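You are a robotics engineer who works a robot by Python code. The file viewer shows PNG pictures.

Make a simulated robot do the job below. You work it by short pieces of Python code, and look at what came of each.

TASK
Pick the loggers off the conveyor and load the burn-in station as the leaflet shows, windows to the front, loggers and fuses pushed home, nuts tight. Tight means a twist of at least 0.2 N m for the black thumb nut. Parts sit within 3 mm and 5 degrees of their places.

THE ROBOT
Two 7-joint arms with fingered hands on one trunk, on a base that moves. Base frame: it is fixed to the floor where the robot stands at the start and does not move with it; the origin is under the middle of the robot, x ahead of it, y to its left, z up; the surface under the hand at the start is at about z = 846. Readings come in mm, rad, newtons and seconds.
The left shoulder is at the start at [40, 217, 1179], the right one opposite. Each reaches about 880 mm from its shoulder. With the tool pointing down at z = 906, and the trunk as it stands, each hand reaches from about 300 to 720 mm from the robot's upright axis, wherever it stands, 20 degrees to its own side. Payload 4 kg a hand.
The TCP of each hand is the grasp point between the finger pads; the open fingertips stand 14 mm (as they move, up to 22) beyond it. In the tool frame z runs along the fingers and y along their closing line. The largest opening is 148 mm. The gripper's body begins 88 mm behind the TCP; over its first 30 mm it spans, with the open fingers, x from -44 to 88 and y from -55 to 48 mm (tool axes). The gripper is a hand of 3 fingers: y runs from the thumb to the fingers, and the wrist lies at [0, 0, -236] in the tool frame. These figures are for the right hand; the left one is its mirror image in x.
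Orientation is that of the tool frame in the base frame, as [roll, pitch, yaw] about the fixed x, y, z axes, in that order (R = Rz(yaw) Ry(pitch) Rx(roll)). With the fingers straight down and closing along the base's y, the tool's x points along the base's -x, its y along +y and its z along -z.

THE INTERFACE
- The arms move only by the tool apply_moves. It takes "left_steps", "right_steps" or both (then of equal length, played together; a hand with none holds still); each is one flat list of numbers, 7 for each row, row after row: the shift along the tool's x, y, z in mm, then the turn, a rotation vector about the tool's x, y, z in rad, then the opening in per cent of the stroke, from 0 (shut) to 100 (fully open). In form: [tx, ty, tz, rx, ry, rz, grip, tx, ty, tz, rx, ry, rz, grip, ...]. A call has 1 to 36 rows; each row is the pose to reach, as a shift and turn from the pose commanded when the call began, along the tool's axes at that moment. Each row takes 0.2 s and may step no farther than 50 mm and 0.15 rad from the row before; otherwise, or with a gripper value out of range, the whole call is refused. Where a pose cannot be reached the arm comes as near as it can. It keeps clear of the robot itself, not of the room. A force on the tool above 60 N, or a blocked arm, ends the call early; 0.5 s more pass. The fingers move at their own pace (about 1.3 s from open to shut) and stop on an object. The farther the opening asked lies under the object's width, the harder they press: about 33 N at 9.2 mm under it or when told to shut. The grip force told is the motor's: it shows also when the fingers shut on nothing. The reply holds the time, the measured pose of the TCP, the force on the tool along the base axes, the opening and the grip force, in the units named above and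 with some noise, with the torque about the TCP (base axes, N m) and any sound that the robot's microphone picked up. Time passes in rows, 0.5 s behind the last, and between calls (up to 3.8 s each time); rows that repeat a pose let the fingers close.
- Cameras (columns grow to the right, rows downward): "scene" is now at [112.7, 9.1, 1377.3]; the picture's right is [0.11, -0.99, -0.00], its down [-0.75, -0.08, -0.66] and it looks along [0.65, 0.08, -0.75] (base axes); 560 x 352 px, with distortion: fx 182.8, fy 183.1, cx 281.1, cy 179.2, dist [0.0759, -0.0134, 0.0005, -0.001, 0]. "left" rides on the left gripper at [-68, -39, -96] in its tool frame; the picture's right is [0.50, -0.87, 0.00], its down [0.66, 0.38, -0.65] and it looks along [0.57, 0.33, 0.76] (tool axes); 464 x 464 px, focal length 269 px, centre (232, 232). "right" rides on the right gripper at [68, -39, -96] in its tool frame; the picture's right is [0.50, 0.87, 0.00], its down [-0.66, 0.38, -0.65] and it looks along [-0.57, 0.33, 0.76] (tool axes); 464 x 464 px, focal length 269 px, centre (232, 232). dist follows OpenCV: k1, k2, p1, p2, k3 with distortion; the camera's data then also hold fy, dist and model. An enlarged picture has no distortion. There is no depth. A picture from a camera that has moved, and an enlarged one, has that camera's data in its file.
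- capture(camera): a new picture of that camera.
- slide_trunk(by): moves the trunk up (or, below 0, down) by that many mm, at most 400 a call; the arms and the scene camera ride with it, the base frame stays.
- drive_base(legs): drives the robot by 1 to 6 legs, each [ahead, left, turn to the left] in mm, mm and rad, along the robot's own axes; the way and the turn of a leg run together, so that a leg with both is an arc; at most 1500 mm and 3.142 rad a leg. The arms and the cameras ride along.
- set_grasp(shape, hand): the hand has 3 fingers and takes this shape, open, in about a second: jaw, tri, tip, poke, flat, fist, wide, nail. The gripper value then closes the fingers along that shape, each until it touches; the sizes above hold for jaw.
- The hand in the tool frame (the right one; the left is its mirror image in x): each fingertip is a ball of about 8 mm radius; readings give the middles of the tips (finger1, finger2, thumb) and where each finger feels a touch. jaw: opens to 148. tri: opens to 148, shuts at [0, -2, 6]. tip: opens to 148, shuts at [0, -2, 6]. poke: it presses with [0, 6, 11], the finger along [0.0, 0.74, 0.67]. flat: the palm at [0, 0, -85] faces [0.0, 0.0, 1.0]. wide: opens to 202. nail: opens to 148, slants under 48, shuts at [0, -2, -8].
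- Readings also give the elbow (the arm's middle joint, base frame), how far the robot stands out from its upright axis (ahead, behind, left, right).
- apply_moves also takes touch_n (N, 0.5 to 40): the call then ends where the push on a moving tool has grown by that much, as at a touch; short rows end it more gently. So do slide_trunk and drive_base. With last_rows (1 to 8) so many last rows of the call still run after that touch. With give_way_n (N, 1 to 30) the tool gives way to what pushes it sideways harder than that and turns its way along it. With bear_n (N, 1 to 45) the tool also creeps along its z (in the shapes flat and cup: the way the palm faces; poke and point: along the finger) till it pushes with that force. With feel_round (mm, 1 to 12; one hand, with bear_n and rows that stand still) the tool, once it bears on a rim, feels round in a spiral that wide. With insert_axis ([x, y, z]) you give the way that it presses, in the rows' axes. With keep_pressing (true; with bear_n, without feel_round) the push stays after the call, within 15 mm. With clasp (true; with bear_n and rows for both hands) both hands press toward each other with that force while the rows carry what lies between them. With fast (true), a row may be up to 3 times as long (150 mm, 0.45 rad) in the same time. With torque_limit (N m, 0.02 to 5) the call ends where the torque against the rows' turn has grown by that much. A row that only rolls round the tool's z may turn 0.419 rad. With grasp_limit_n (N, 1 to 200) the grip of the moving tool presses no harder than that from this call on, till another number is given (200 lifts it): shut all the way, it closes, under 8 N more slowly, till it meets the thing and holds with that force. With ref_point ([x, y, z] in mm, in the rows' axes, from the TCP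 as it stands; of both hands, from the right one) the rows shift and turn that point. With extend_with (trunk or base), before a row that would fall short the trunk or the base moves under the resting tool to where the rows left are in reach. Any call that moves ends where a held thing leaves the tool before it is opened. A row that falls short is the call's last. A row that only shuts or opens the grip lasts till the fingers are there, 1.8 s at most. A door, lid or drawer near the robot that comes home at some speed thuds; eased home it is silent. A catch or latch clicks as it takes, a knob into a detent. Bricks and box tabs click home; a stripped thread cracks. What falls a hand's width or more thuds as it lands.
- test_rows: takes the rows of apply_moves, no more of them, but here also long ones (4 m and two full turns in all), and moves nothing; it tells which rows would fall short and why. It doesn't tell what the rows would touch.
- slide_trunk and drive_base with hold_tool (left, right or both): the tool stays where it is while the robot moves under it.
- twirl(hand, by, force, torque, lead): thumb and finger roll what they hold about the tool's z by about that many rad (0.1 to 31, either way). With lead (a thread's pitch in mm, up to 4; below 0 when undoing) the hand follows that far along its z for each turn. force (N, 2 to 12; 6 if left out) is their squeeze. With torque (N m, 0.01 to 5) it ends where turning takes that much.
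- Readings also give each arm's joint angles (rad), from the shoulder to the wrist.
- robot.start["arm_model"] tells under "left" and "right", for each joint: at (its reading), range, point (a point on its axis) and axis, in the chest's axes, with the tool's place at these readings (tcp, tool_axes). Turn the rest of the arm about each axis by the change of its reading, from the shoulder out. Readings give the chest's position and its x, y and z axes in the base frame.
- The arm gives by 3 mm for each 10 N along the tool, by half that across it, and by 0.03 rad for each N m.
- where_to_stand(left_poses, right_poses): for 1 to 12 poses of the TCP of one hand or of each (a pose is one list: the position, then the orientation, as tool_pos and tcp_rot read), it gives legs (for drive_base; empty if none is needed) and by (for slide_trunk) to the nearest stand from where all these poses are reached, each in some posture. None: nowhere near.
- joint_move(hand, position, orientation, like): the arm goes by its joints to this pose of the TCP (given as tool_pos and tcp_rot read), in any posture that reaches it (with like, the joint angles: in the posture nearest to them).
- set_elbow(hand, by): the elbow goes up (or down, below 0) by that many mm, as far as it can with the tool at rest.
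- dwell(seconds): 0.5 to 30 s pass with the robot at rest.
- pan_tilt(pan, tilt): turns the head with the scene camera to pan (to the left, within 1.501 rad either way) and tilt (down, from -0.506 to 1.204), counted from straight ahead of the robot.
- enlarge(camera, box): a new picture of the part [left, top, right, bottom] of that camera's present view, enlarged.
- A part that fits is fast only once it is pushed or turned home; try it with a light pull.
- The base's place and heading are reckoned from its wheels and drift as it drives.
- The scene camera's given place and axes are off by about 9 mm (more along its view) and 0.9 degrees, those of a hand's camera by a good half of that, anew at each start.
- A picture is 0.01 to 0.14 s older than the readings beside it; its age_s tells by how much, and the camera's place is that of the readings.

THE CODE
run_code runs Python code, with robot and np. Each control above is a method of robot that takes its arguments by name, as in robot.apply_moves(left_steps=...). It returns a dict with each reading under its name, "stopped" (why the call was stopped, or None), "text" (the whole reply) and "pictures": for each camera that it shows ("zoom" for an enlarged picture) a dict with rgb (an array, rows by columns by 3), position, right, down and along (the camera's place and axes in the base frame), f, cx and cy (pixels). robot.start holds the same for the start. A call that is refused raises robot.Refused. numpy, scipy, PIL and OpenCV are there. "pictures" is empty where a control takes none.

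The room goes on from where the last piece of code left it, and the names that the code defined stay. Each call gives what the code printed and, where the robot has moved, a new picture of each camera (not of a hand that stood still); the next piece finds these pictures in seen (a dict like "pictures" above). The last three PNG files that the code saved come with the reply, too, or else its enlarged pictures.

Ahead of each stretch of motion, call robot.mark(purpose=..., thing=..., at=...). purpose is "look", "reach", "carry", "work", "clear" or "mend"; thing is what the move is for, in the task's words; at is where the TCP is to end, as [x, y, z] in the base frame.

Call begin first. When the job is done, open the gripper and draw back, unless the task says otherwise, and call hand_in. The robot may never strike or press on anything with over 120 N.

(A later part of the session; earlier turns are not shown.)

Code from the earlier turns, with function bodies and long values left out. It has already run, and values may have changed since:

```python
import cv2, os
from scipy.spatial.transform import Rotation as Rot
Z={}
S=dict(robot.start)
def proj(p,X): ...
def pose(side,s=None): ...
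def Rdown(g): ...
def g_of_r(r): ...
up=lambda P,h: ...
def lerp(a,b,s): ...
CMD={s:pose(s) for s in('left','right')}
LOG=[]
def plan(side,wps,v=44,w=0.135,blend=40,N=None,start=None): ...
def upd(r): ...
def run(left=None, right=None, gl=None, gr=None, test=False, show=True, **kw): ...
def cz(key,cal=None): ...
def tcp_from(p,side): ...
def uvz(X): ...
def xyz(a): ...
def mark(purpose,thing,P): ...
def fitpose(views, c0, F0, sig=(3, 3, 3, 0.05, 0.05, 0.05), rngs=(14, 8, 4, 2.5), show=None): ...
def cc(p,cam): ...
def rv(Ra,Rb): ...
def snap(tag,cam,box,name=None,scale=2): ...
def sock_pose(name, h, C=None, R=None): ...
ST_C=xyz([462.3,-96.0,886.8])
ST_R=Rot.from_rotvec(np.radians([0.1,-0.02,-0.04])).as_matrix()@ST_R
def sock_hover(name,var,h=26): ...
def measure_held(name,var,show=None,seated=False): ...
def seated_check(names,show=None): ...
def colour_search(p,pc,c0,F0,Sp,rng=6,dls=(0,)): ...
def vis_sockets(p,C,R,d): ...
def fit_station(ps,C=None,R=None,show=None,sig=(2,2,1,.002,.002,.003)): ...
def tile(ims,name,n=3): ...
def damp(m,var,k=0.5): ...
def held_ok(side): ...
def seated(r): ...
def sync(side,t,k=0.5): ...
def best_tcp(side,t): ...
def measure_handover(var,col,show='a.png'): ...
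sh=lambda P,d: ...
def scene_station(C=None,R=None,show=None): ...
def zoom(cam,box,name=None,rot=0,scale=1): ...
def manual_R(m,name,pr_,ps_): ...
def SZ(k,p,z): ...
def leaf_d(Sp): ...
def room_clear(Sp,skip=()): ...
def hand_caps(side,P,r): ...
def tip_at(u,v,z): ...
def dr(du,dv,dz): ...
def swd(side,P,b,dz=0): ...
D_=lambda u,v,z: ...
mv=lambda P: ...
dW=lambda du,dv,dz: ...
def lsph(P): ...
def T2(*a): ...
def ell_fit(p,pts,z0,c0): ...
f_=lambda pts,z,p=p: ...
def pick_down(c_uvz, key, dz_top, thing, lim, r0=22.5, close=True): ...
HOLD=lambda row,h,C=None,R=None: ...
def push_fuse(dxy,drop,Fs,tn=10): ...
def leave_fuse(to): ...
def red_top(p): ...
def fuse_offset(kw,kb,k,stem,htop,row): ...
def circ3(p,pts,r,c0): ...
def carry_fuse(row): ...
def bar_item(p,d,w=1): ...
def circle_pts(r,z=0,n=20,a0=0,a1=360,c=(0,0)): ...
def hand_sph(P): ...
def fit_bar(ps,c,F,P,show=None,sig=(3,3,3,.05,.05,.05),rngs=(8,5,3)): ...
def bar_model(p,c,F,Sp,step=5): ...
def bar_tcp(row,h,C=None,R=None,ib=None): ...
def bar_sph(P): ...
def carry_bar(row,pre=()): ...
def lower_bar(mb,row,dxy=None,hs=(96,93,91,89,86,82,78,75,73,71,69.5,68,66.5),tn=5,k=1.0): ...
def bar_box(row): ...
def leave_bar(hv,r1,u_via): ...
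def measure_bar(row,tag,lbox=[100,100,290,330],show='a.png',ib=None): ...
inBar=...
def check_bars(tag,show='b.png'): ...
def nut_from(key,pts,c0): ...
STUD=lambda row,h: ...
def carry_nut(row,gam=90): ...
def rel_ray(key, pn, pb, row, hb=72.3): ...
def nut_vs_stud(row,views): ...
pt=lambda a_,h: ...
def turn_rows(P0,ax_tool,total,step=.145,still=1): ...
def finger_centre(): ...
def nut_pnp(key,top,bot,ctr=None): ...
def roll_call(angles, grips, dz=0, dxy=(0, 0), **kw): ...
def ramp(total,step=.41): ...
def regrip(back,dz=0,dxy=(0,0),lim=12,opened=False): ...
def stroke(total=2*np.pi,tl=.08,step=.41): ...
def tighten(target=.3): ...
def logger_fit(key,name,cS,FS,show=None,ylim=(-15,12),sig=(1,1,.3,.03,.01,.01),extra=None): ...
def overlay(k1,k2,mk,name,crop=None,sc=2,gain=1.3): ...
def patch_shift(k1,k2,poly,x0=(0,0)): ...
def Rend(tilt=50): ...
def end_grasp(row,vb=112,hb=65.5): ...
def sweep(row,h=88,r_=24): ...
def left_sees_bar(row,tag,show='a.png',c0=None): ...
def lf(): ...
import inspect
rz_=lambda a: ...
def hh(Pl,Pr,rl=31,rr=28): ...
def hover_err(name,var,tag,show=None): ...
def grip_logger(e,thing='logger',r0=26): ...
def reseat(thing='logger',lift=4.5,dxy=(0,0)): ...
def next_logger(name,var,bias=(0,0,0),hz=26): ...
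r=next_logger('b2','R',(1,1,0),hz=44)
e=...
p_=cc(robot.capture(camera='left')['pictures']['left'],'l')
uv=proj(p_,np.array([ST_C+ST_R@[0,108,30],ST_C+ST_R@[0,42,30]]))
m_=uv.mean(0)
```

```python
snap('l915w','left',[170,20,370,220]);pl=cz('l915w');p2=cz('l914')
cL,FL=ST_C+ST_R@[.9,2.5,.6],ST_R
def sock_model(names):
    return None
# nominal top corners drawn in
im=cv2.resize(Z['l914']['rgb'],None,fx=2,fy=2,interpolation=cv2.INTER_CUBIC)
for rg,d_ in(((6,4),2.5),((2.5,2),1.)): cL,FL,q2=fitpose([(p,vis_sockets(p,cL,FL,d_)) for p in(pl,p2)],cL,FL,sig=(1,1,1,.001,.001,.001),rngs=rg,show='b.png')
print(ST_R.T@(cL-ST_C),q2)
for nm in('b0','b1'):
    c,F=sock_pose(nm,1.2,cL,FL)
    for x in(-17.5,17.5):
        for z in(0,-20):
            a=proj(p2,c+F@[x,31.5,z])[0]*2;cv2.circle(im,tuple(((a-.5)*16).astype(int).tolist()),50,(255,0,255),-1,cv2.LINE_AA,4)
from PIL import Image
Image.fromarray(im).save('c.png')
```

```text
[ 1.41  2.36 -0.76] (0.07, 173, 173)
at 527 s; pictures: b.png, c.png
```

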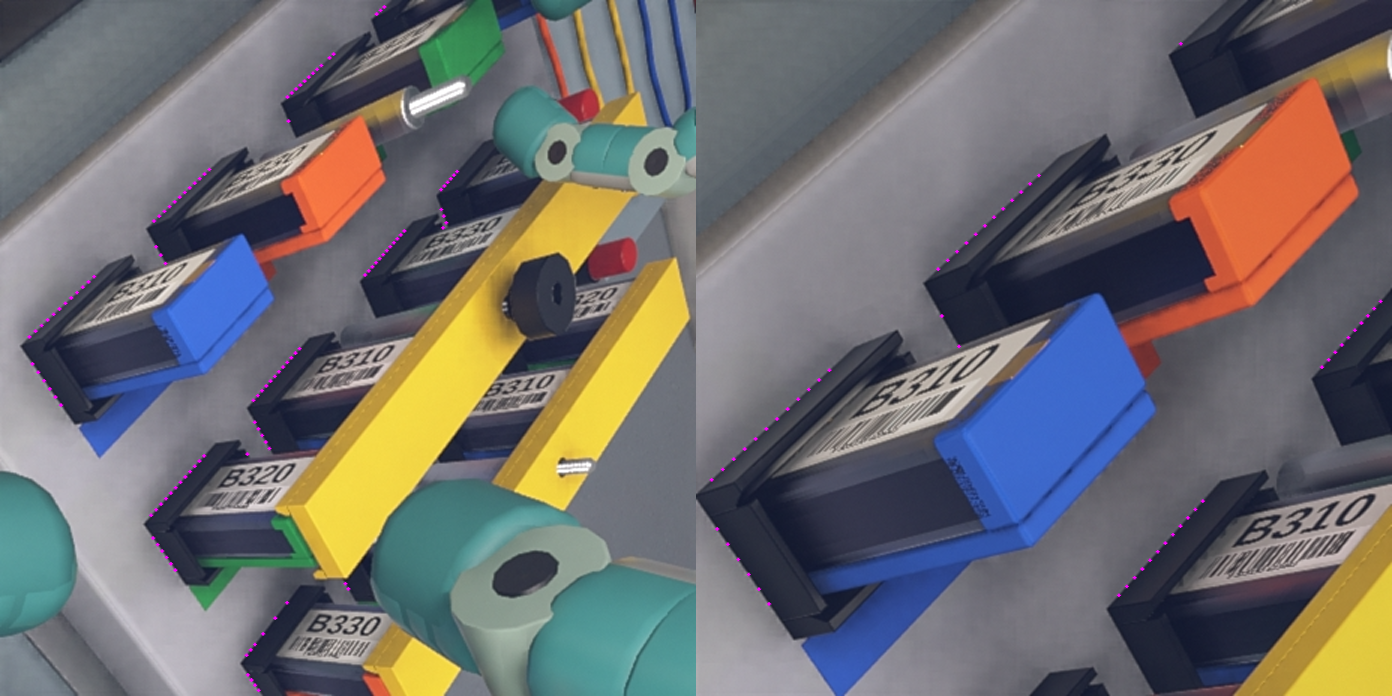

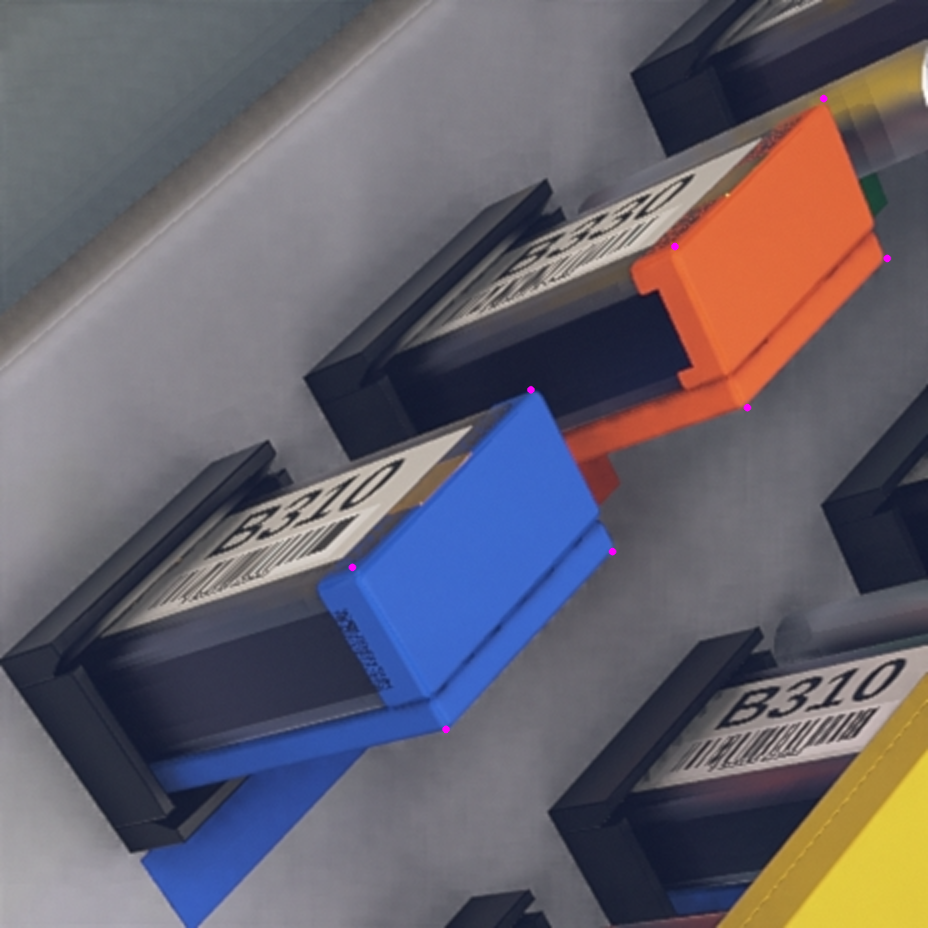

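```python
def reseat(thing='logger',lift=4.5,dxy=(0,0)):
    P0=CMD['right'];P0=(P0[0]+ST_R@np.r_[dxy,0],P0[1]);z0=pose('right')[0][2];mark('mend',thing,P0)
    r=run(None,[up(P0,lift*.5),up(P0,lift)],None,0,show=False);print('lifted',pose('right')[0][2]-z0,r.get('heard'),S['right_ft_force']);LIFT.append(r.get('heard'))
    r=run(None,[up(P0,h) for h in(2.5,.5,-1.5,-3.5,-5.5,-7,-8.5)],None,0,touch_n=10,show=False)
    if r['stopped']: CMD['right']=(np.r_[P0[0][:2],P0[0][2]+pose('right')[0][2]-z0],P0[1])
    print('pressed',pose('right')[0][2]-z0,'heard',r.get('heard'),'force',ST_R.T@np.array(S['right_ft_force']));return r
LIFT=[]
r=grip_logger(np.array([.3,.6,-20.6]))
if not r['stopped'] and held_ok('right'): r=reseat()
```

```text
t 529.2 stopped: None
  right [ 411.8 -257.6  948.7] err [ 0.39 -0.97 -0.42] [-0.5  -0.05 -0.26] F [-0.4, 0.1, 0.0] T [0.01, -0.04, -0.01] op 23.1 gf 24.7 tips [[15.0, 8.1, 4.0], [-14.6, 8.7, 4.7], [-0.5, -17.0, 5.0]]
  + right_touch : [[10.3, 5.4, 4.2], [-11.7, 4.7, 5.3], [-2.3, -13.0, 5.7]]
  + right joints allow a turn about the tool's z of : [3.316, -3.142]
None force [-0.41 -0.01 -0.  ]
lifted 4.5 None [1.0, 0.3, -1.3]
t 532.1 stopped: stopped in row 7 (right hand): the force on the tool changed by as much as was asked; the commanded pose now lies on the row's line, as far along as the tool got
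  right [ 411.7 -258.   946.6] err [ 0.29 -1.37  5.98] [-0.29 -0.36 -0.37] F [-0.5, -1.6, 1.6] T [0.05, 0.02, -0.02] op 23.4 gf 24.4 tips [[15.2, 8.0, 4.8], [-14.6, 8.7, 4.7], [0.0, -16.4, 4.4]]
  + right_touch : [[10.8, 6.0, 4.0], [-12.2, 5.2, 4.9], [-2.8, -13.4, 3.3]]
  + right joints allow a turn about the tool's z of : [3.316, -3.142]
  + heard : snap
  + stopped in row 7 (right hand) : the force on the tool changed by as much as was asked; the commanded pose now lies on the row's line, as far along as the tool got
pressed -2.1000000000000227 heard snap force [-0.08 -1.67  1.6 ]
at 532 s; pictures: scene, right
```

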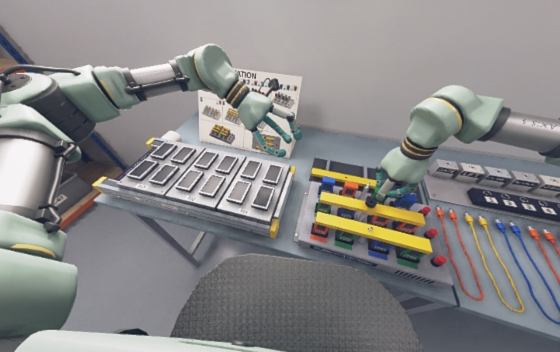

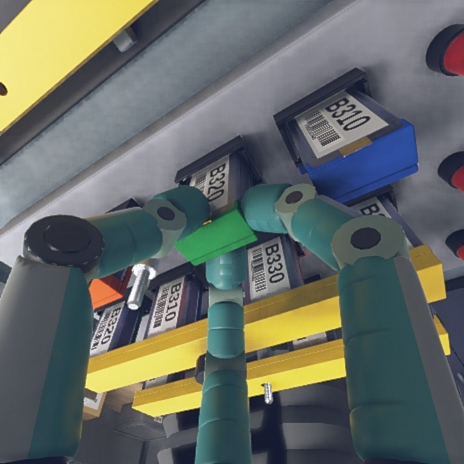

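```python
def next_logger(name,var,bias=(0,0,0),hz=26,r0=24):
    P0=CMD['right'];hv=sock_hover(name,var,1.2+21);hv=(hv[0]+ST_R@np.array(bias,float),hv[1]);zt=sock_hover(name,var,1.2+hz)[0][2]
    d=(hv[0]-P0[0])[:2];d/=np.linalg.norm(d)
    Rp=[P0,up(P0,5)]+plan('right',[(np.r_[P0[0][:2],zt],P0[1]),(np.r_[hv[0][:2]-d*6,zt],hv[1]),hv],start=up(P0,5),blend=[7,5],v=28)
    cl=[room_clear(hand_caps('right',P,r0)) for P in Rp];print(len(Rp),cl,min(hh(CMD['left'],P) for P in Rp))
    rt=run(None,Rp+[up(hv,-30)],None,20,test=True)
    if 'every row' in rt['text'] and min(c_[1] for c_ in cl[3:])>1:
        mark('mend','logger',hv);r=run(None,Rp,None,g_of_r(r0));print(r.get('heard'));return r
r=next_logger('b3','R',(1.5,1,0))
if r: e=hover_err('b3','R','916','b.png')
```

```text
7 [('loggers', 1), ('loggers', 1), ('loggers', 4), ('loggers', 11), ('loggers', 10), ('loggers', 10), ('loggers', 8)] 206.0
every row is in reach
t 534.6 stopped: None
  right [ 393.4 -321.5  968.4] err [-1.25 -0.38 -1.2 ] [-0.29 -0.36 -0.37] F [0.1, 0.6, 0.0] T [0.0, 0.02, 0.03] op 32.1 gf 0.1 tips [[20.7, 10.9, 6.5], [-19.7, 11.9, 6.7], [0.4, -22.5, 5.1]]
  + right joints allow a turn about the tool's z of : [3.491, -2.967]
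None
station [-0.36  0.74  1.98] [0.04 0.01 0.09] (0.04, 69, 69) to go by picture [  0.32   0.21 -20.02] by reading [ -0.39  -0.32 -19.8 ]
at 535 s; pictures: scene, right, b.png
```

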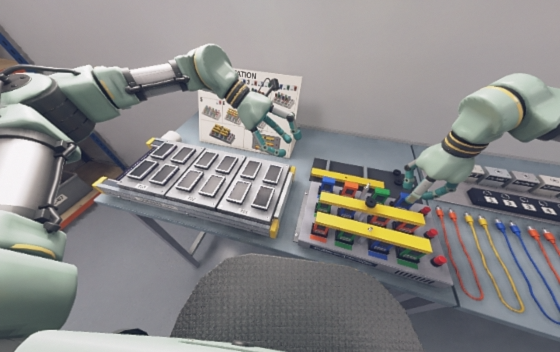

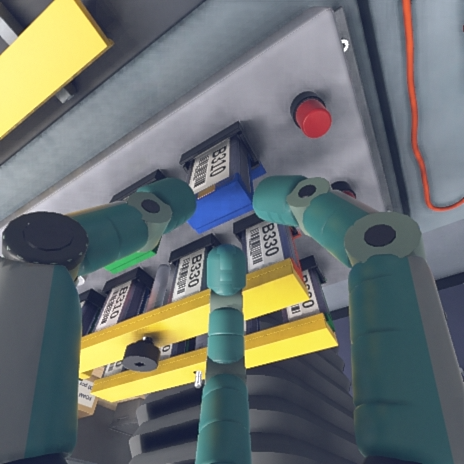

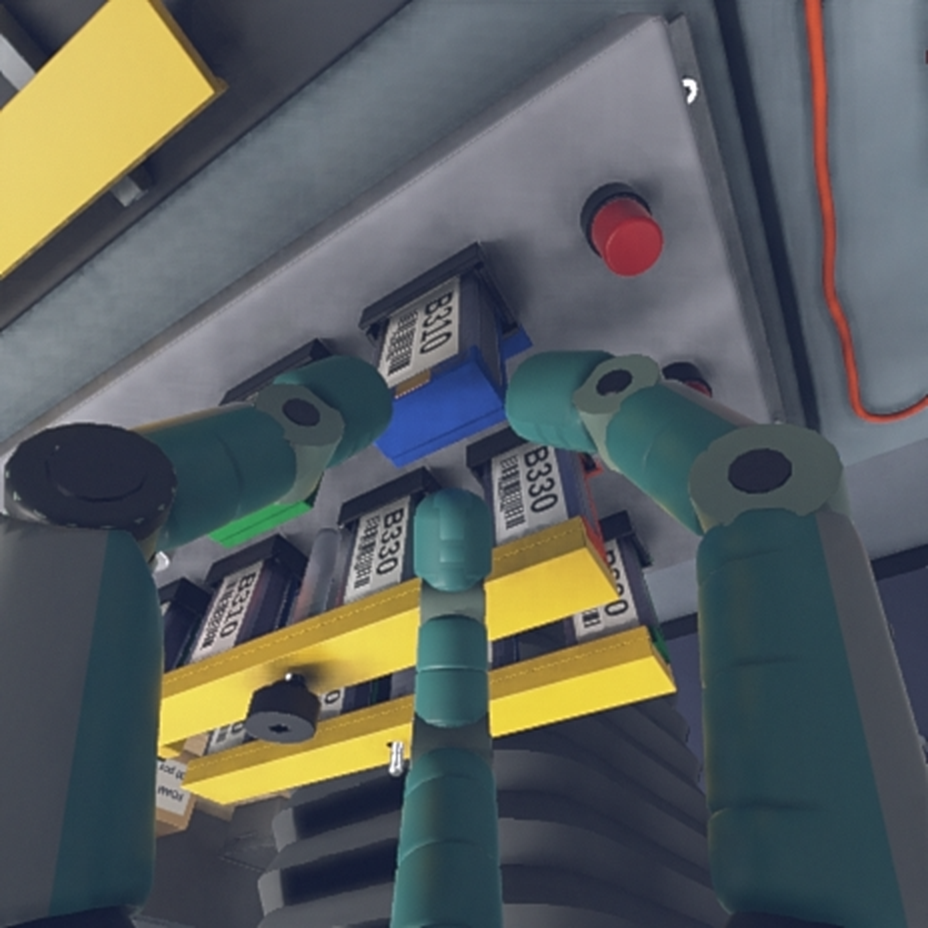

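```python
r=grip_logger(np.array([.3,.2,-20.3]),r0=24)
if not r['stopped'] and held_ok('right'): r=reseat()
if seated(r):
    r=next_logger('b0','L',(1.5,1,0),hz=46)
    if r: e=hover_err('b0','L','917','b.png')
```

```text
t 536.5 stopped: None
  right [ 393.4 -321.4  950. ] err [-1.6  -0.43  0.7 ] [-0.32 -0.25 -0.37] F [-0.3, 0.5, 0.0] T [0.0, -0.01, 0.05] op 21.2 gf 21.3 tips [[12.9, 7.6, 4.2], [-14.6, 9.3, 5.2], [0.0, -17.3, 5.6]]
  + right_touch : [[8.5, 5.1, 5.1], [-11.3, 4.7, 5.5], [-3.0, -13.6, 4.4]]
  + right joints allow a turn about the tool's z of : [3.491, -3.142]
None force [-0.42  0.41 -0.  ]
lifted 2.2000000000000455 None [-0.3, -0.3, -1.3]
t 539.4 stopped: stopped in row 7 (right hand): the force on the tool changed by as much as was asked; the commanded pose now lies on the row's line, as far along as the tool got
  right [ 393.8 -324.   948.1] err [-1.2  -3.03  7.3 ] [-0.16 -0.21 -0.32] F [-3.0, -3.8, 0.8] T [0.07, 0.03, 0.0] op 21.7 gf 25.0 tips [[11.7, 7.7, 4.3], [-14.0, 10.0, 5.2], [0.0, -17.3, 5.6]]
  + right_touch : [[8.2, 5.0, 4.3], [-12.2, 5.3, 4.3], [-2.2, -11.8, 4.9]]
  + right joints allow a turn about the tool's z of : [3.491, -3.142]
  + heard : snap
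  + stopped in row 7 (right hand) : the force on the tool changed by as much as was asked; the commanded pose now lies on the row's line, as far along as the tool got
pressed -1.8999999999999773 heard snap force [-1.93 -4.44  0.81]
15 [('loggers', 1), ('loggers', 1), ('loggers', 2), ('loggers', 18), ('loggers', 30), ('loggers', 30), ('loggers', 28), ('loggers', 16), ('loggers', 19), ('loggers', 19), ('loggers', 30), ('loggers', 30), ('loggers', 28), ('loggers', 13), ('loggers', 8)] 47.0
every row is in reach
t 545.4 stopped: None
  right [ 452.  -104.4  969.2] err [-0.1  -1.64 -0.8 ] [-0.45 -0.17  0.15] F [-0.2, 0.4, 0.0] T [-0.06, -0.02, -0.02] op 32.1 gf 0.1 tips [[20.7, 11.5, 5.7], [-21.1, 12.3, 6.1], [-0.3, -22.6, 5.9]]
  + right joints allow a turn about the tool's z of : [2.094, -4.363]
None
station [0.02 2.18 0.32] [ 0.01 -0.    0.18] (0.09, 44, 44) to go by picture [ -0.37   2.06 -20.75] by reading [ -1.82   0.62 -20.2 ]
at 545 s; pictures: scene, right, b.png
```

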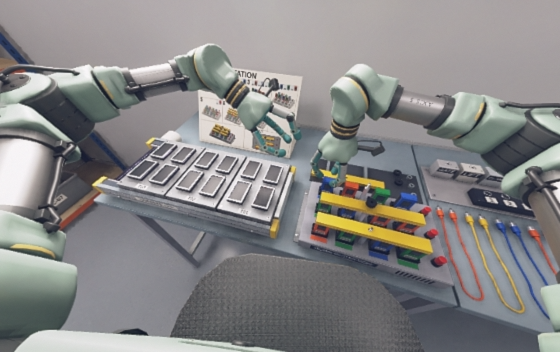

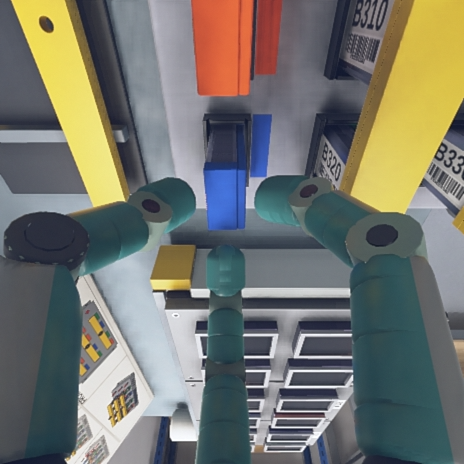

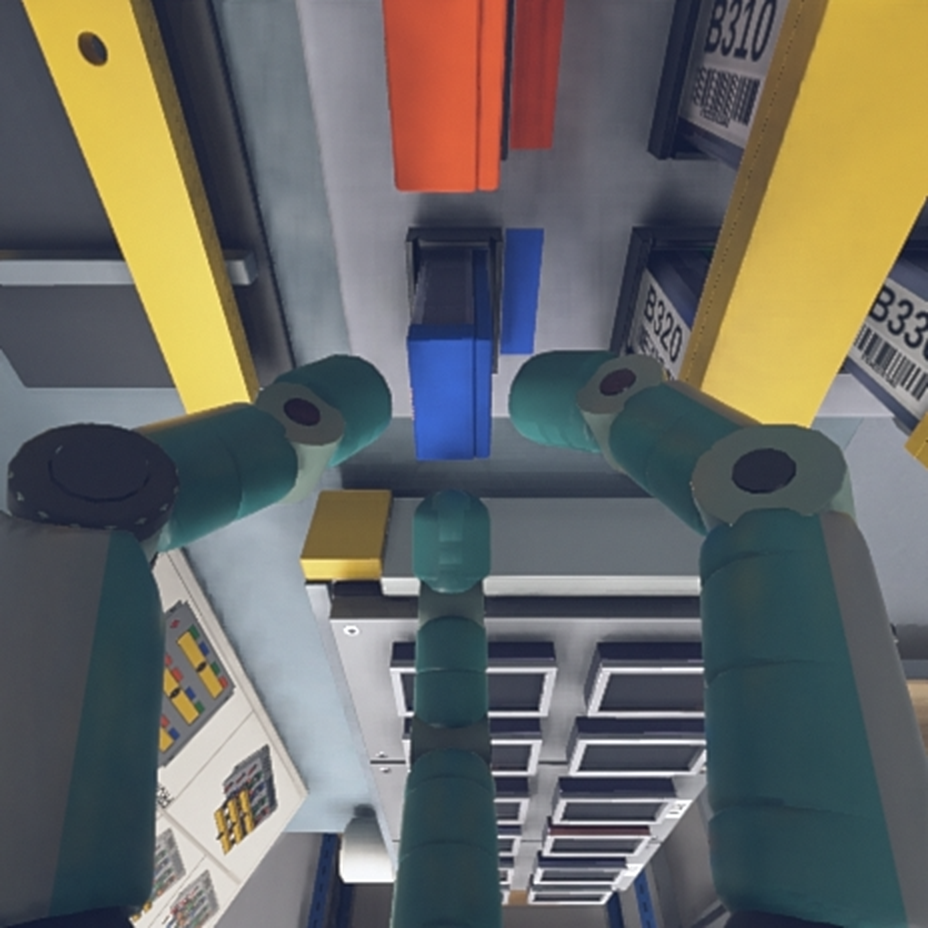

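```python
r=grip_logger(np.array([-.3,2.,-20.6]),r0=24)
if not r['stopped'] and held_ok('right'): r=reseat()
print(LIFT)
```

```text
t 547.4 stopped: None
  right [ 450.7 -102.3  948.8] err [-1.63 -1.59 -0.61] [-0.45 -0.17  0.15] F [-0.3, -0.5, 0.6] T [-0.03, 0.01, 0.04] op 22.1 gf 24.9 tips [[14.1, 10.2, 4.9], [-13.9, 8.1, 4.1], [-0.1, -15.9, 6.2]]
  + right_touch : [[12.6, 5.2, 5.3], [-10.3, 6.1, 4.7], [2.3, -11.9, 5.8]]
  + right joints allow a turn about the tool's z of : [2.094, -4.538]
None force [-0.16 -0.56  0.6 ]
lifted 4.7000000000000455 None [0.6, 0.6, -0.5]
t 550.5 stopped: stopped in row 7 (right hand): the force on the tool changed by as much as was asked; the commanded pose now lies on the row's line, as far along as the tool got
  right [ 452.8 -101.7  945.6] err [ 0.47 -0.99  4.69] [-0.53 -0.09  0.15] F [2.1, 1.3, 1.2] T [-0.03, 0.01, 0.03] op 22.5 gf 24.7 tips [[15.7, 8.3, 5.2], [-13.9, 8.1, 4.1], [-0.3, -16.7, 5.2]]
  + right_touch : [[12.0, 5.3, 4.7], [-10.2, 5.8, 4.5], [1.9, -13.5, 4.4]]
  + right joints allow a turn about the tool's z of : [2.094, -4.538]
  + heard : snap
  + stopped in row 7 (right hand) : the force on the tool changed by as much as was asked; the commanded pose now lies on the row's line, as far along as the tool got
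pressed -3.199999999999932 heard snap force [1.7  1.79 1.2 ]
[None, None, None]
at 551 s; pictures: scene, right
```

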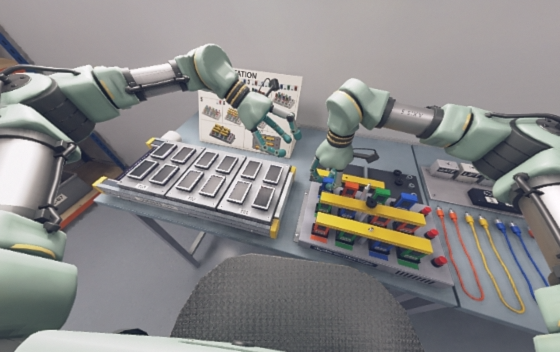

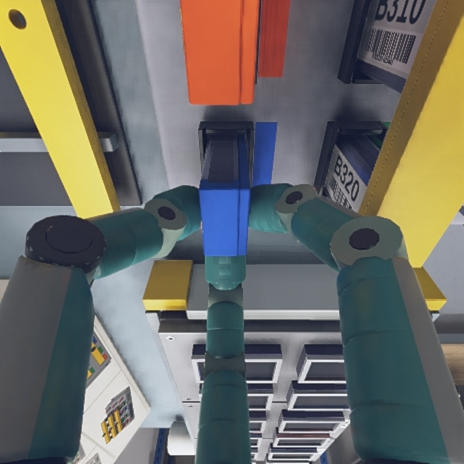

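```python
P0=CMD['right'];cbar=xyz([564.6,-53.2,874.5]);Rg=Rdown(75.3)
gb=(cbar+ST_R@[-8.6,1,-2.5],Rg);hv=up(gb,22);uh=uvz(hv[0]);u0=uvz(P0[0])
Rp=[P0,up(P0,5)]+plan('right',[up(P0,32),(xyz([530,uh[1]+20,u0[2]+32]),lerp(P0,hv,.7)[1]),(xyz([uh[0],uh[1],uh[2]+35]),Rg),hv],start=up(P0,5),blend=[8,35,20],v=36)
rs=[24,24,24,24,28.5]+[33.2]*20
print(len(Rp),[room_clear(hand_caps('right',P,r_)) for P,r_ in zip(Rp,rs)],min(hh(CMD['left'],P) for P in Rp))
rt=run(None,Rp+[gb],None,20,test=True)
if 'every row' in rt['text']:
    mark('mend','yellow bar',hv);r=run(None,Rp,None,[g_of_r(x) for x in rs[:len(Rp)]]);print(r.get('heard'))
snap('r918w','right',[60,0,464,380],'b.png',2);snap('r918','right',[160,130,320,290])
Pt=tcp_from(Z['r918w'],'right');cb,Fb,q=fit_bar([cz('r918w'),cz('r918')],cbar,ST_R,Pt,rngs=(14,10,6,4));print(uvz(cb),rv(Fb,ST_R),q,'rel',ST_R.T@(cb-Pt[0]),rv(Pt[1],Rg))
seated_check(['b0','b1','b2','b3'],'a.png')
```

```text
10 [('loggers', 1), ('loggers', 1), ('loggers', 3), ('loggers', 13), ('loggers', 16), ('loggers', 24), ('loggers', 40), ('deck', 41), ('deck', 31), ('deck', 28)] 45.0
every row is in reach
t 553.6 stopped: None
  right [ 521.5 -196.9  893.7] err [-2.03 -2.54 -0.3 ] [-0.17  0.01  0.02] F [-0.2, -1.1, -0.8] T [0.02, -0.01, -0.01] op 50.3 gf 0.1 tips [[28.5, 17.6, 5.6], [-29.0, 16.7, 6.5], [0.3, -32.7, 5.3]]
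  + right joints allow a turn about the tool's z of : [2.793, -3.491]
None
[563.83 -51.9  874.14] [ 0.46  0.93 -0.42] (0.18, 138, 146) rel [  8.86   1.89 -19.86] [-0.03 -0.19  0.01]
b0 (0.11, 77, 100) off [-0.    0.52  0.36] [-0.18  1.48 -0.65]
b1 (0.15, 80, 100) off [-0.01  0.25  0.37] [-0.59  1.33 -1.4 ]
b2 (0.27, 77, 100) off [-0.    0.24  0.71] [ 0.01  0.17 -4.46]
b3 (0.44, 94, 100) off [-0.01  0.16  0.54] [-0.01  1.14 -2.95]
at 554 s; pictures: scene, right, b.png, a.png
```

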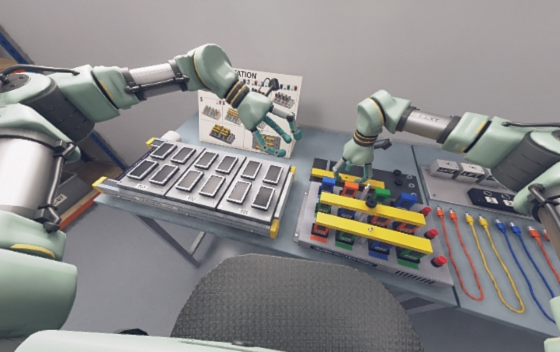

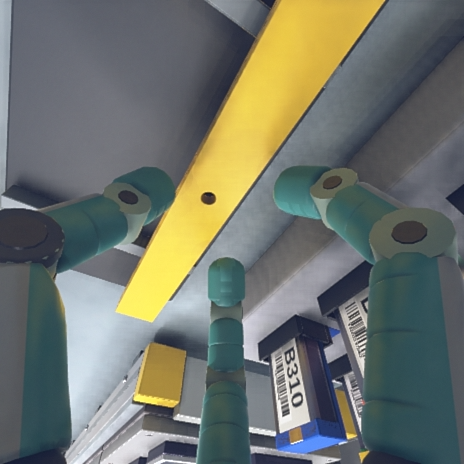

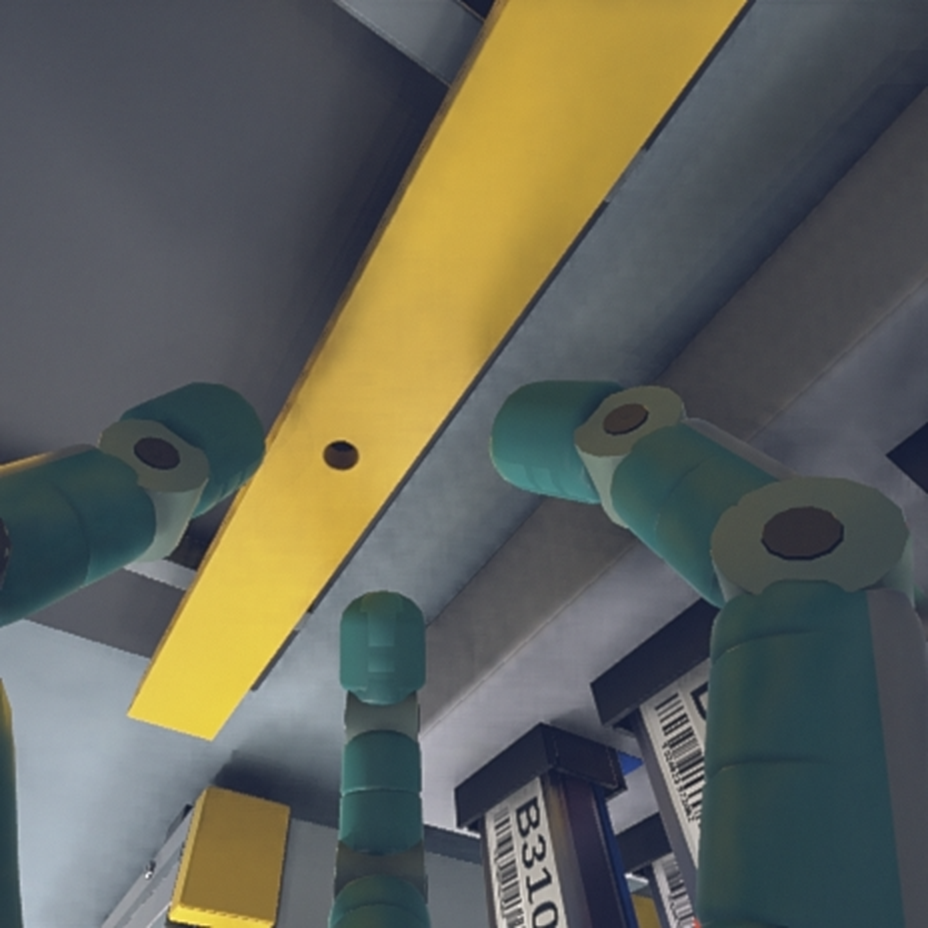

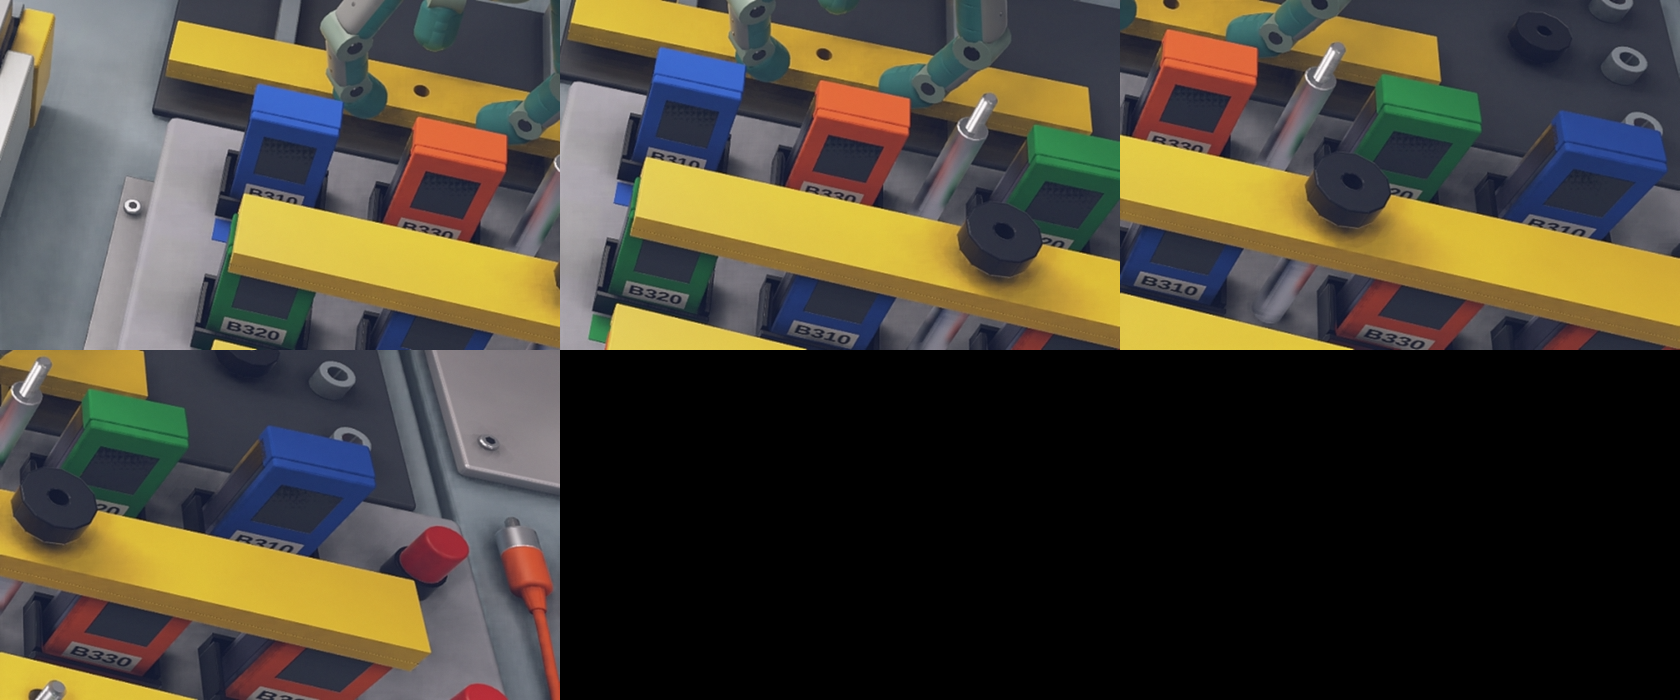

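```python
P0=CMD['right'];dv=np.array([.5,2.3,-20.8]);Pg=(P0[0]+ST_R@dv,P0[1]);mark('mend','yellow bar',Pg)
Rp=[(P0[0]+ST_R@(dv*[1,1,.38]),P0[1]),(P0[0]+ST_R@(dv*[1,1,.82]),P0[1]),Pg,Pg]
r=run(None,Rp,None,[g_of_r(33.2)]*3+[0],grasp_limit_n=13);print(r.get('heard'))
snap('r919w','right',[60,0,464,380]);snap('r919','right',[160,160,320,300])
Pt=tcp_from(Z['r919w'],'right');cb,Fb,q=fit_bar([cz('r919w'),cz('r919')],Pt[0]+Pt[1]@inBar[0],ST_R,Pt,rngs=(14,10,6,4));print(uvz(cb),rv(Fb,ST_R),q,'in tool',Pt[1].T@(cb-Pt[0]))
if not r['stopped'] and held_ok('right'):
    P0=CMD['right'];r=carry_bar('b',pre=[up(P0,h) for h in(3,10,24,44)])
    print(r and r.get('heard'))
```

```text
t 555.6 stopped: None
  right [ 524.7 -194.4  872.1] err [ 0.09 -2.18 -1.11] [-0.01 -0.27  0.02] F [-0.5, 0.1, 0.9] T [0.0, 0.0, -0.04] op 37.6 gf 6.5 tips [[20.9, 12.7, 6.7], [-25.2, 15.4, 6.1], [0.4, -28.9, 6.1]]
  + right_touch : [[20.9, 5.7, 6.8], None, [-0.2, -23.0, 6.4]]
  + right joints allow a turn about the tool's z of : [2.793, -3.665]
None
[563.14 -52.69 873.99] [0.24 0.7  0.4 ] (0.14, 124, 128) in tool [ 0.28 -7.64 -0.82]
at 556 s; pictures: scene, right, 952_zoom.png, 953_zoom.png
```

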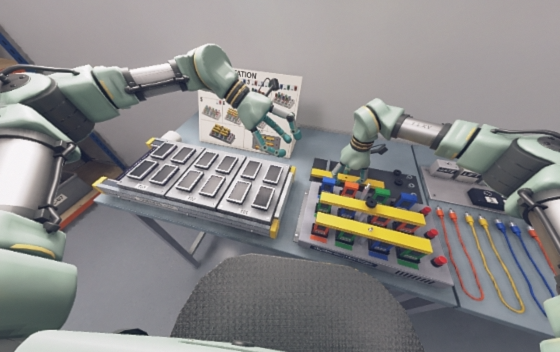

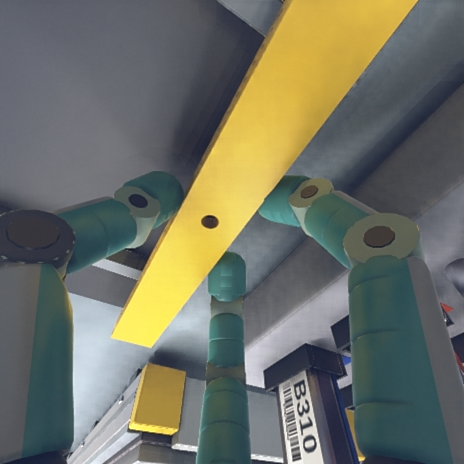

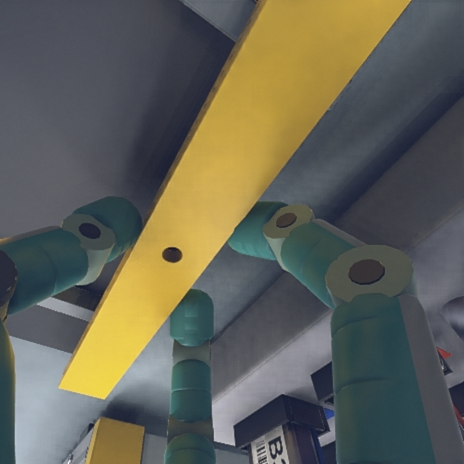

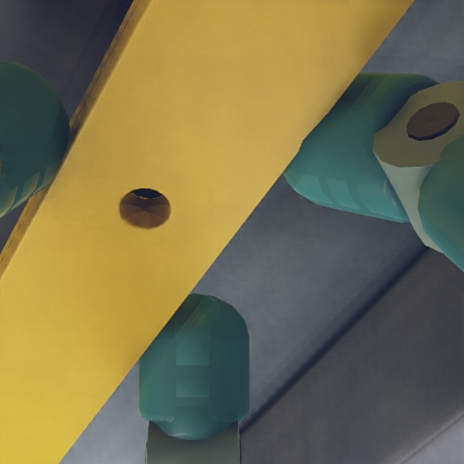

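```python
r=robot.capture(camera='right');upd(r);print(S['right_gripper_force'],S['right_touch'],S['right_fingertips'],S['time_s'])
if held_ok('right'):
    P0=CMD['right'];r=carry_bar('b',pre=[up(P0,h) for h in(3,10,24,44)])
    print(r and r.get('heard'))
```

```text
6.5 [[20.9, 5.7, 6.8], None, [-0.2, -23.0, 6.4]] [[20.9, 12.7, 6.7], [-25.2, 15.4, 6.1], [0.4, -28.9, 6.1]] 555.6
at 556 s; pictures: none, as the robot has not moved
```

```python
P0=CMD['right'];r=run(None,[P0,P0],None,0,grasp_limit_n=13)
if held_ok('right'):
    r=carry_bar('b',pre=[up(P0,h) for h in(3,10,24,44)])
    print(r and r.get('heard'))
```

```text
t 556.7 stopped: None
  right [ 524.8 -194.2  872. ] err [ 0.19 -1.98 -1.21] [-0.01 -0.27  0.02] F [0.0, 0.0, -0.5] T [-0.01, -0.02, -0.01] op 34.4 gf 13.0 tips [[10.6, 10.5, 3.8], [-12.4, 10.1, 3.5], [0.4, -28.9, 6.1]]
  + left_mean force : [0.14, 0.09, 0.04]
  + right_mean force : [0.26, 0.1, 0.34]
  + right_touch : [[10.7, 5.8, 5.6], [-13.2, 5.3, 5.3], [-0.5, -23.2, 5.9]]
  + right joints allow a turn about the tool's z of : [2.793, -3.665]
12 [28, 30, 33, 41, 46, 54, 55, 46, 26, 18, 12, 8] 404
every row is in reach
t 559.7 stopped: None
  right [ 414.4 -211.8  981.8] err [ 0.39 -2.12 -2.71] [-0.37 -0.21  0.16] F [0.3, 0.0, -0.8] T [-0.04, -0.03, 0.0] op 34.3 gf 12.9 tips [[10.5, 10.4, 1.7], [-11.1, 9.6, 2.0], [0.4, -28.9, 6.1]]
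  + right_touch : [[8.4, 4.9, 6.4], [-11.3, 5.0, 3.9], [0.0, -24.7, 5.5]]
  + right joints allow a turn about the tool's z of : [2.618, -4.014]
None
at 560 s; pictures: scene, right
```

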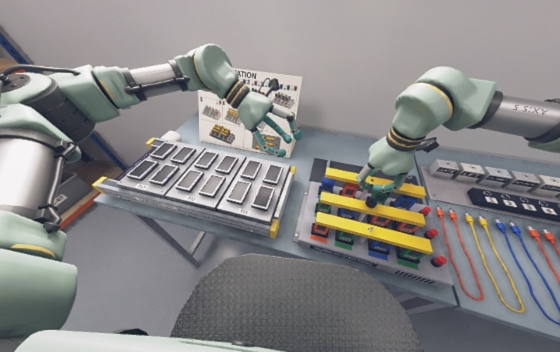

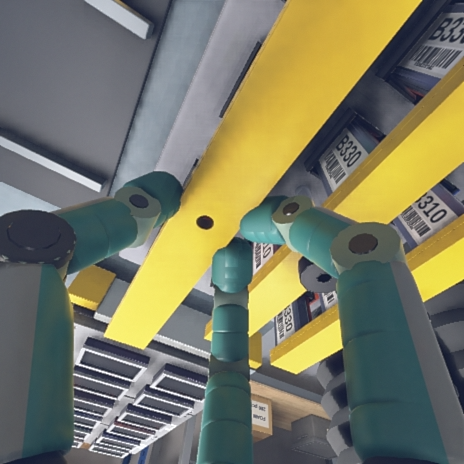

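```python
src=inspect.getsource(measure_bar)
src=src.replace("def measure_bar(","def measure_bar2(").replace("lbox=[100,100,290,330]","lbox=[170,20,370,220]")
src=src.replace("cL,FL=xyz([462.3,-94.2,886.9]),Rot.from_rotvec(np.radians([-.13,.1,0])).as_matrix()@ST_R","cL,FL=ST_C+ST_R@[1.2,2.4,-.3],ST_R")
src=src.replace("cat(vis_labels(pl,cL,FL,d_),vis_sockets(pl,cL,FL,d_),Mb)","cat(vis_labels(pl,cL,FL,d_),vis_sockets(pl,cL,FL,d_))")
src=src.replace("[int(lo[0]),int(lo[1]),int(hi[0]),int(hi[1])]","[int(lo[0]),max(0,int(lo[1])),int(hi[0]),int(hi[1])]")
exec(src)
mb=measure_bar2('b','920',show='a.png')
uv=proj(cc(robot.capture(camera='left')['pictures']['left'],'l'),STUD('b',88))[0];snap('l921','left',[int(uv[0])-45,max(0,int(uv[1])-45),int(uv[0])+45,max(0,int(uv[1])-45)+90],'c.png',2)
uv=proj(cc(robot.capture(camera='scene')['pictures']['scene'],'s'),STUD('b',88))[0];snap('s921','scene',[int(uv[0])-20,int(uv[1])-20,int(uv[0])+20,int(uv[1])+20],'b.png',2)
```

```text
station scene [464.68 -94.44 887.06] (0.11, 164, 164) left [462.88 -92.68 884.49] [-0.    0.04 -0.04] (0.09, 115, 116)
by the hand [  2.07  -2.87 100.38] [-0.33  1.12 -0.64] (0.27, 104, 120) in tool [  1.67 -10.79  -4.15]
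from outside 1 [ -2.76  -0.08 100.7 ] [ 0.27 -0.8  -0.8 ] (0.1, 138, 139)
from outside 2 [ 0.7  -0.85 97.27] [ 0.16 -0.58 -0.91] (0.31, 222, 240)
at 560 s; pictures: a.png, c.png, b.png
```

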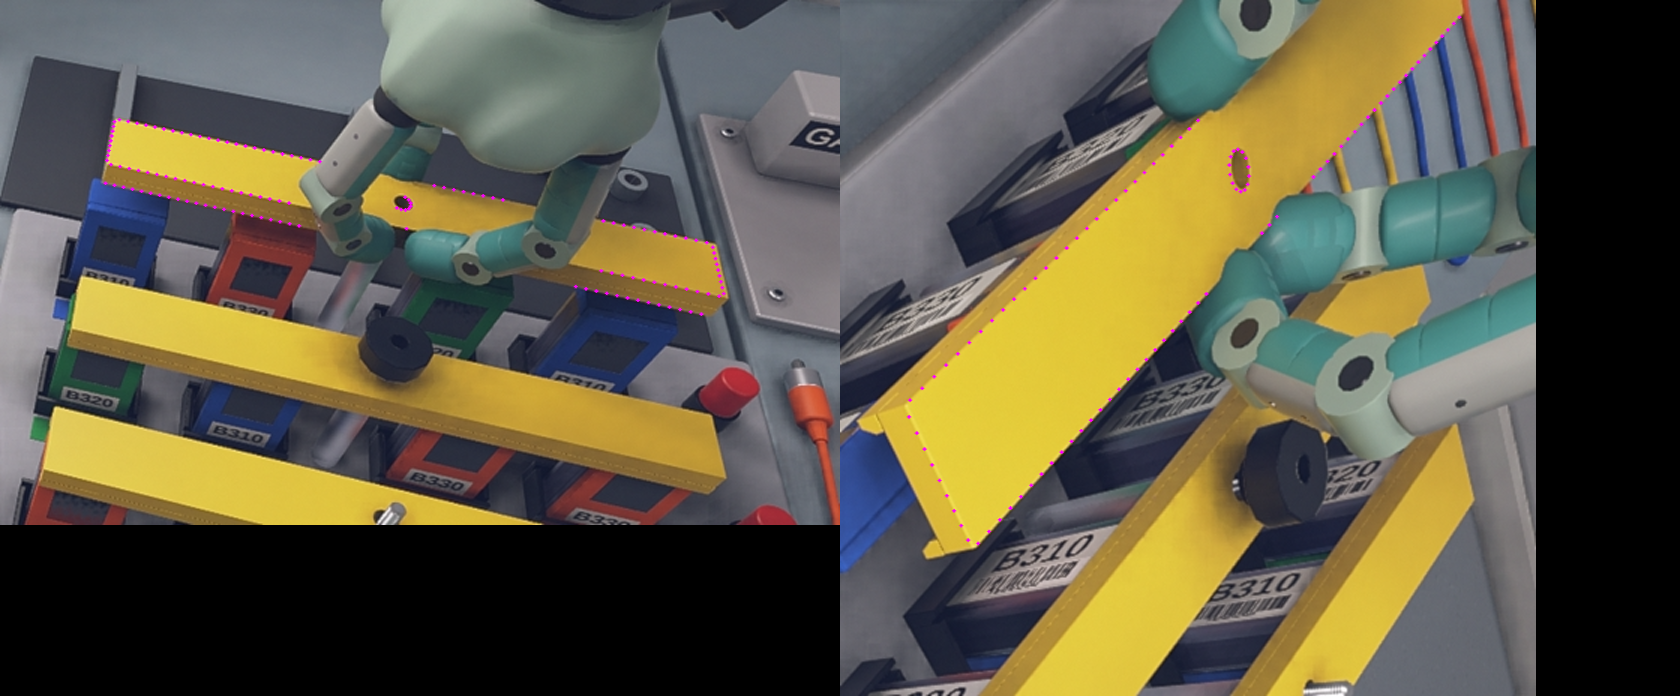

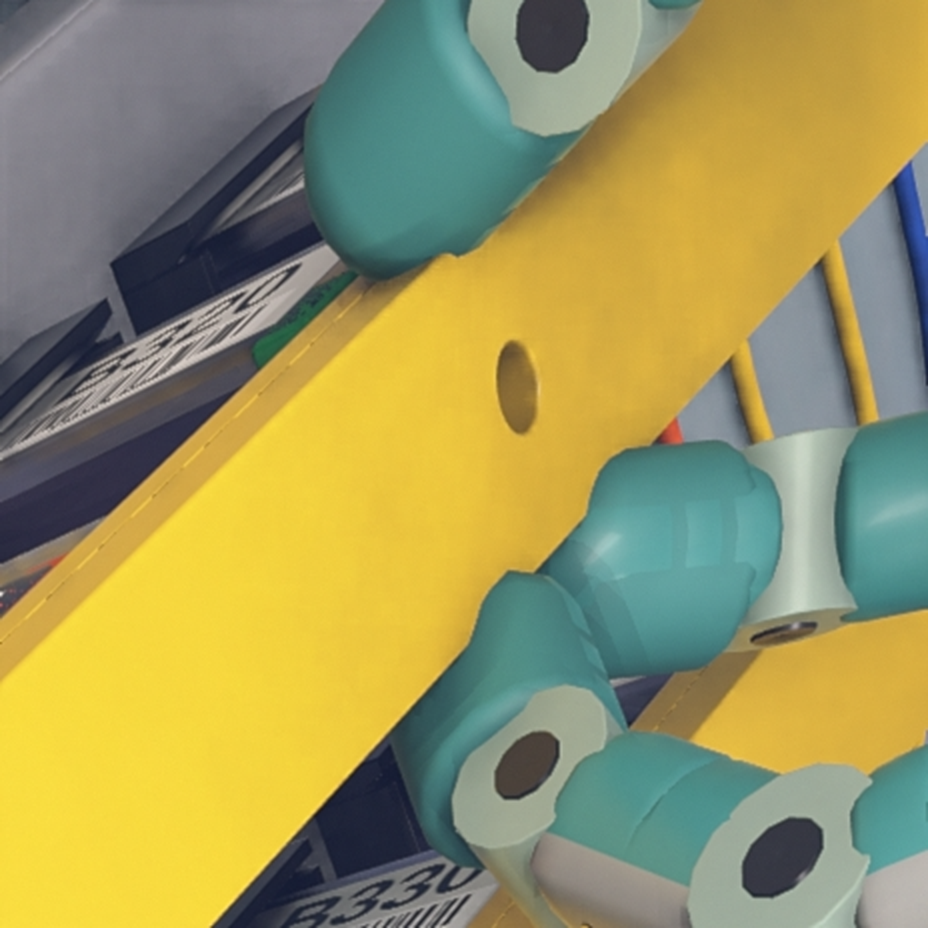

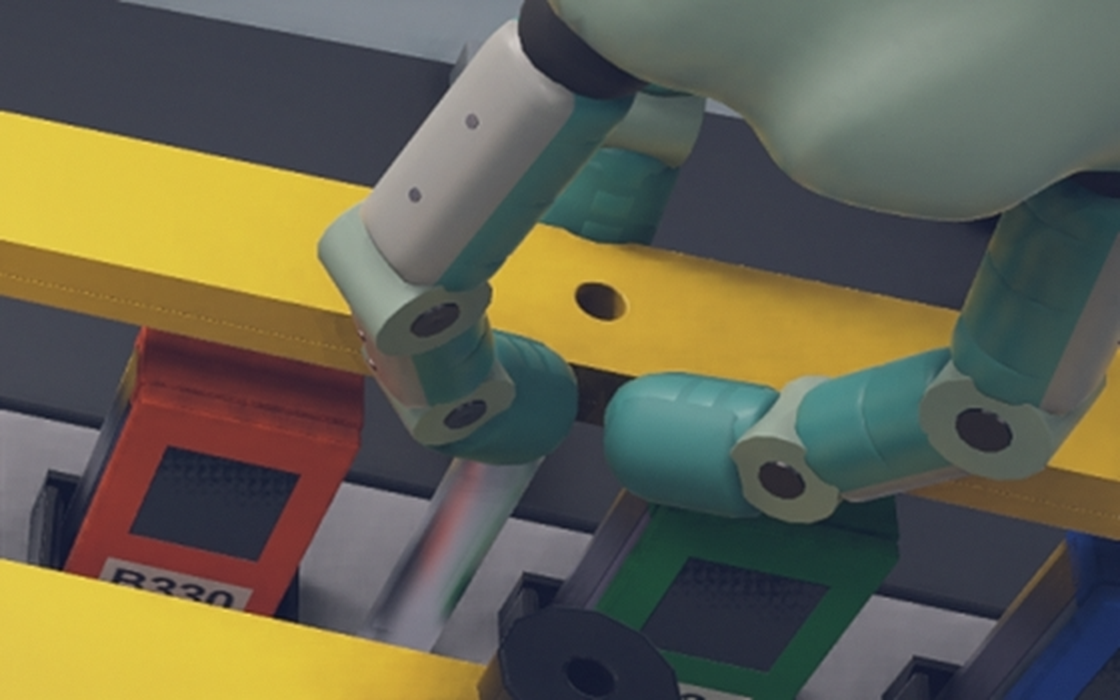

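```python
mb['c']=np.array([.6,-1.2,97.8]);mb['F']=Rot.from_rotvec(np.radians([0,-.2,-.85])).as_matrix()
r=lower_bar(mb,'b',hs=(95,93,91,89,86,83,80,78.5),tn=5);print(r.get('heard'))
mb2=measure_bar2('b','922',show='a.png',ib=(np.array([1.67,-10.8,-4.1]),inBar[1]))
uv=proj(cc(robot.capture(camera='left')['pictures']['left'],'l'),ST_C+ST_R@[0,110,66])[0];snap('l923','left',[int(uv[0])-40,int(uv[1])-40,int(uv[0])+40,int(uv[1])+40],'c.png',2)
```

```text
t 562.3 stopped: None
  right [ 413.1 -209.7  964.3] err [-0.59 -1.25 -0.94] [-0.32 -0.25 -0.17] F [-0.3, -0.8, -1.0] T [0.06, -0.02, 0.01] op 33.2 gf 13.2 tips [[9.9, 9.5, 2.6], [-12.4, 10.6, 3.7], [0.4, -28.9, 6.1]]
  + right_touch : [[10.0, 5.0, 5.8], [-11.7, 3.7, 3.8], [0.7, -24.3, 6.3]]
  + right joints allow a turn about the tool's z of : [2.618, -4.014]
moved [ -1.79   1.67 -17.5 ] top now at about 80.29681736419319
None
station scene [464.71 -94.53 887.  ] (0.07, 167, 167) left [462.97 -92.77 884.33] [-0.    0.03 -0.  ] (0.1, 88, 89)
by the hand [ 2.57 -3.79 85.54] [-0.65 -7.78  0.28] (0.18, 100, 121) in tool [  4.09 -11.84  -7.44]
from outside 1 [-3.77  0.78 82.41] [-0.31 -1.6   0.44] (0.08, 138, 140)
from outside 2 [ 0.05 -0.02 78.39] [-0.77 -1.29  0.06] (0.33, 224, 245)
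at 562 s; pictures: scene, right, a.png, c.png
```

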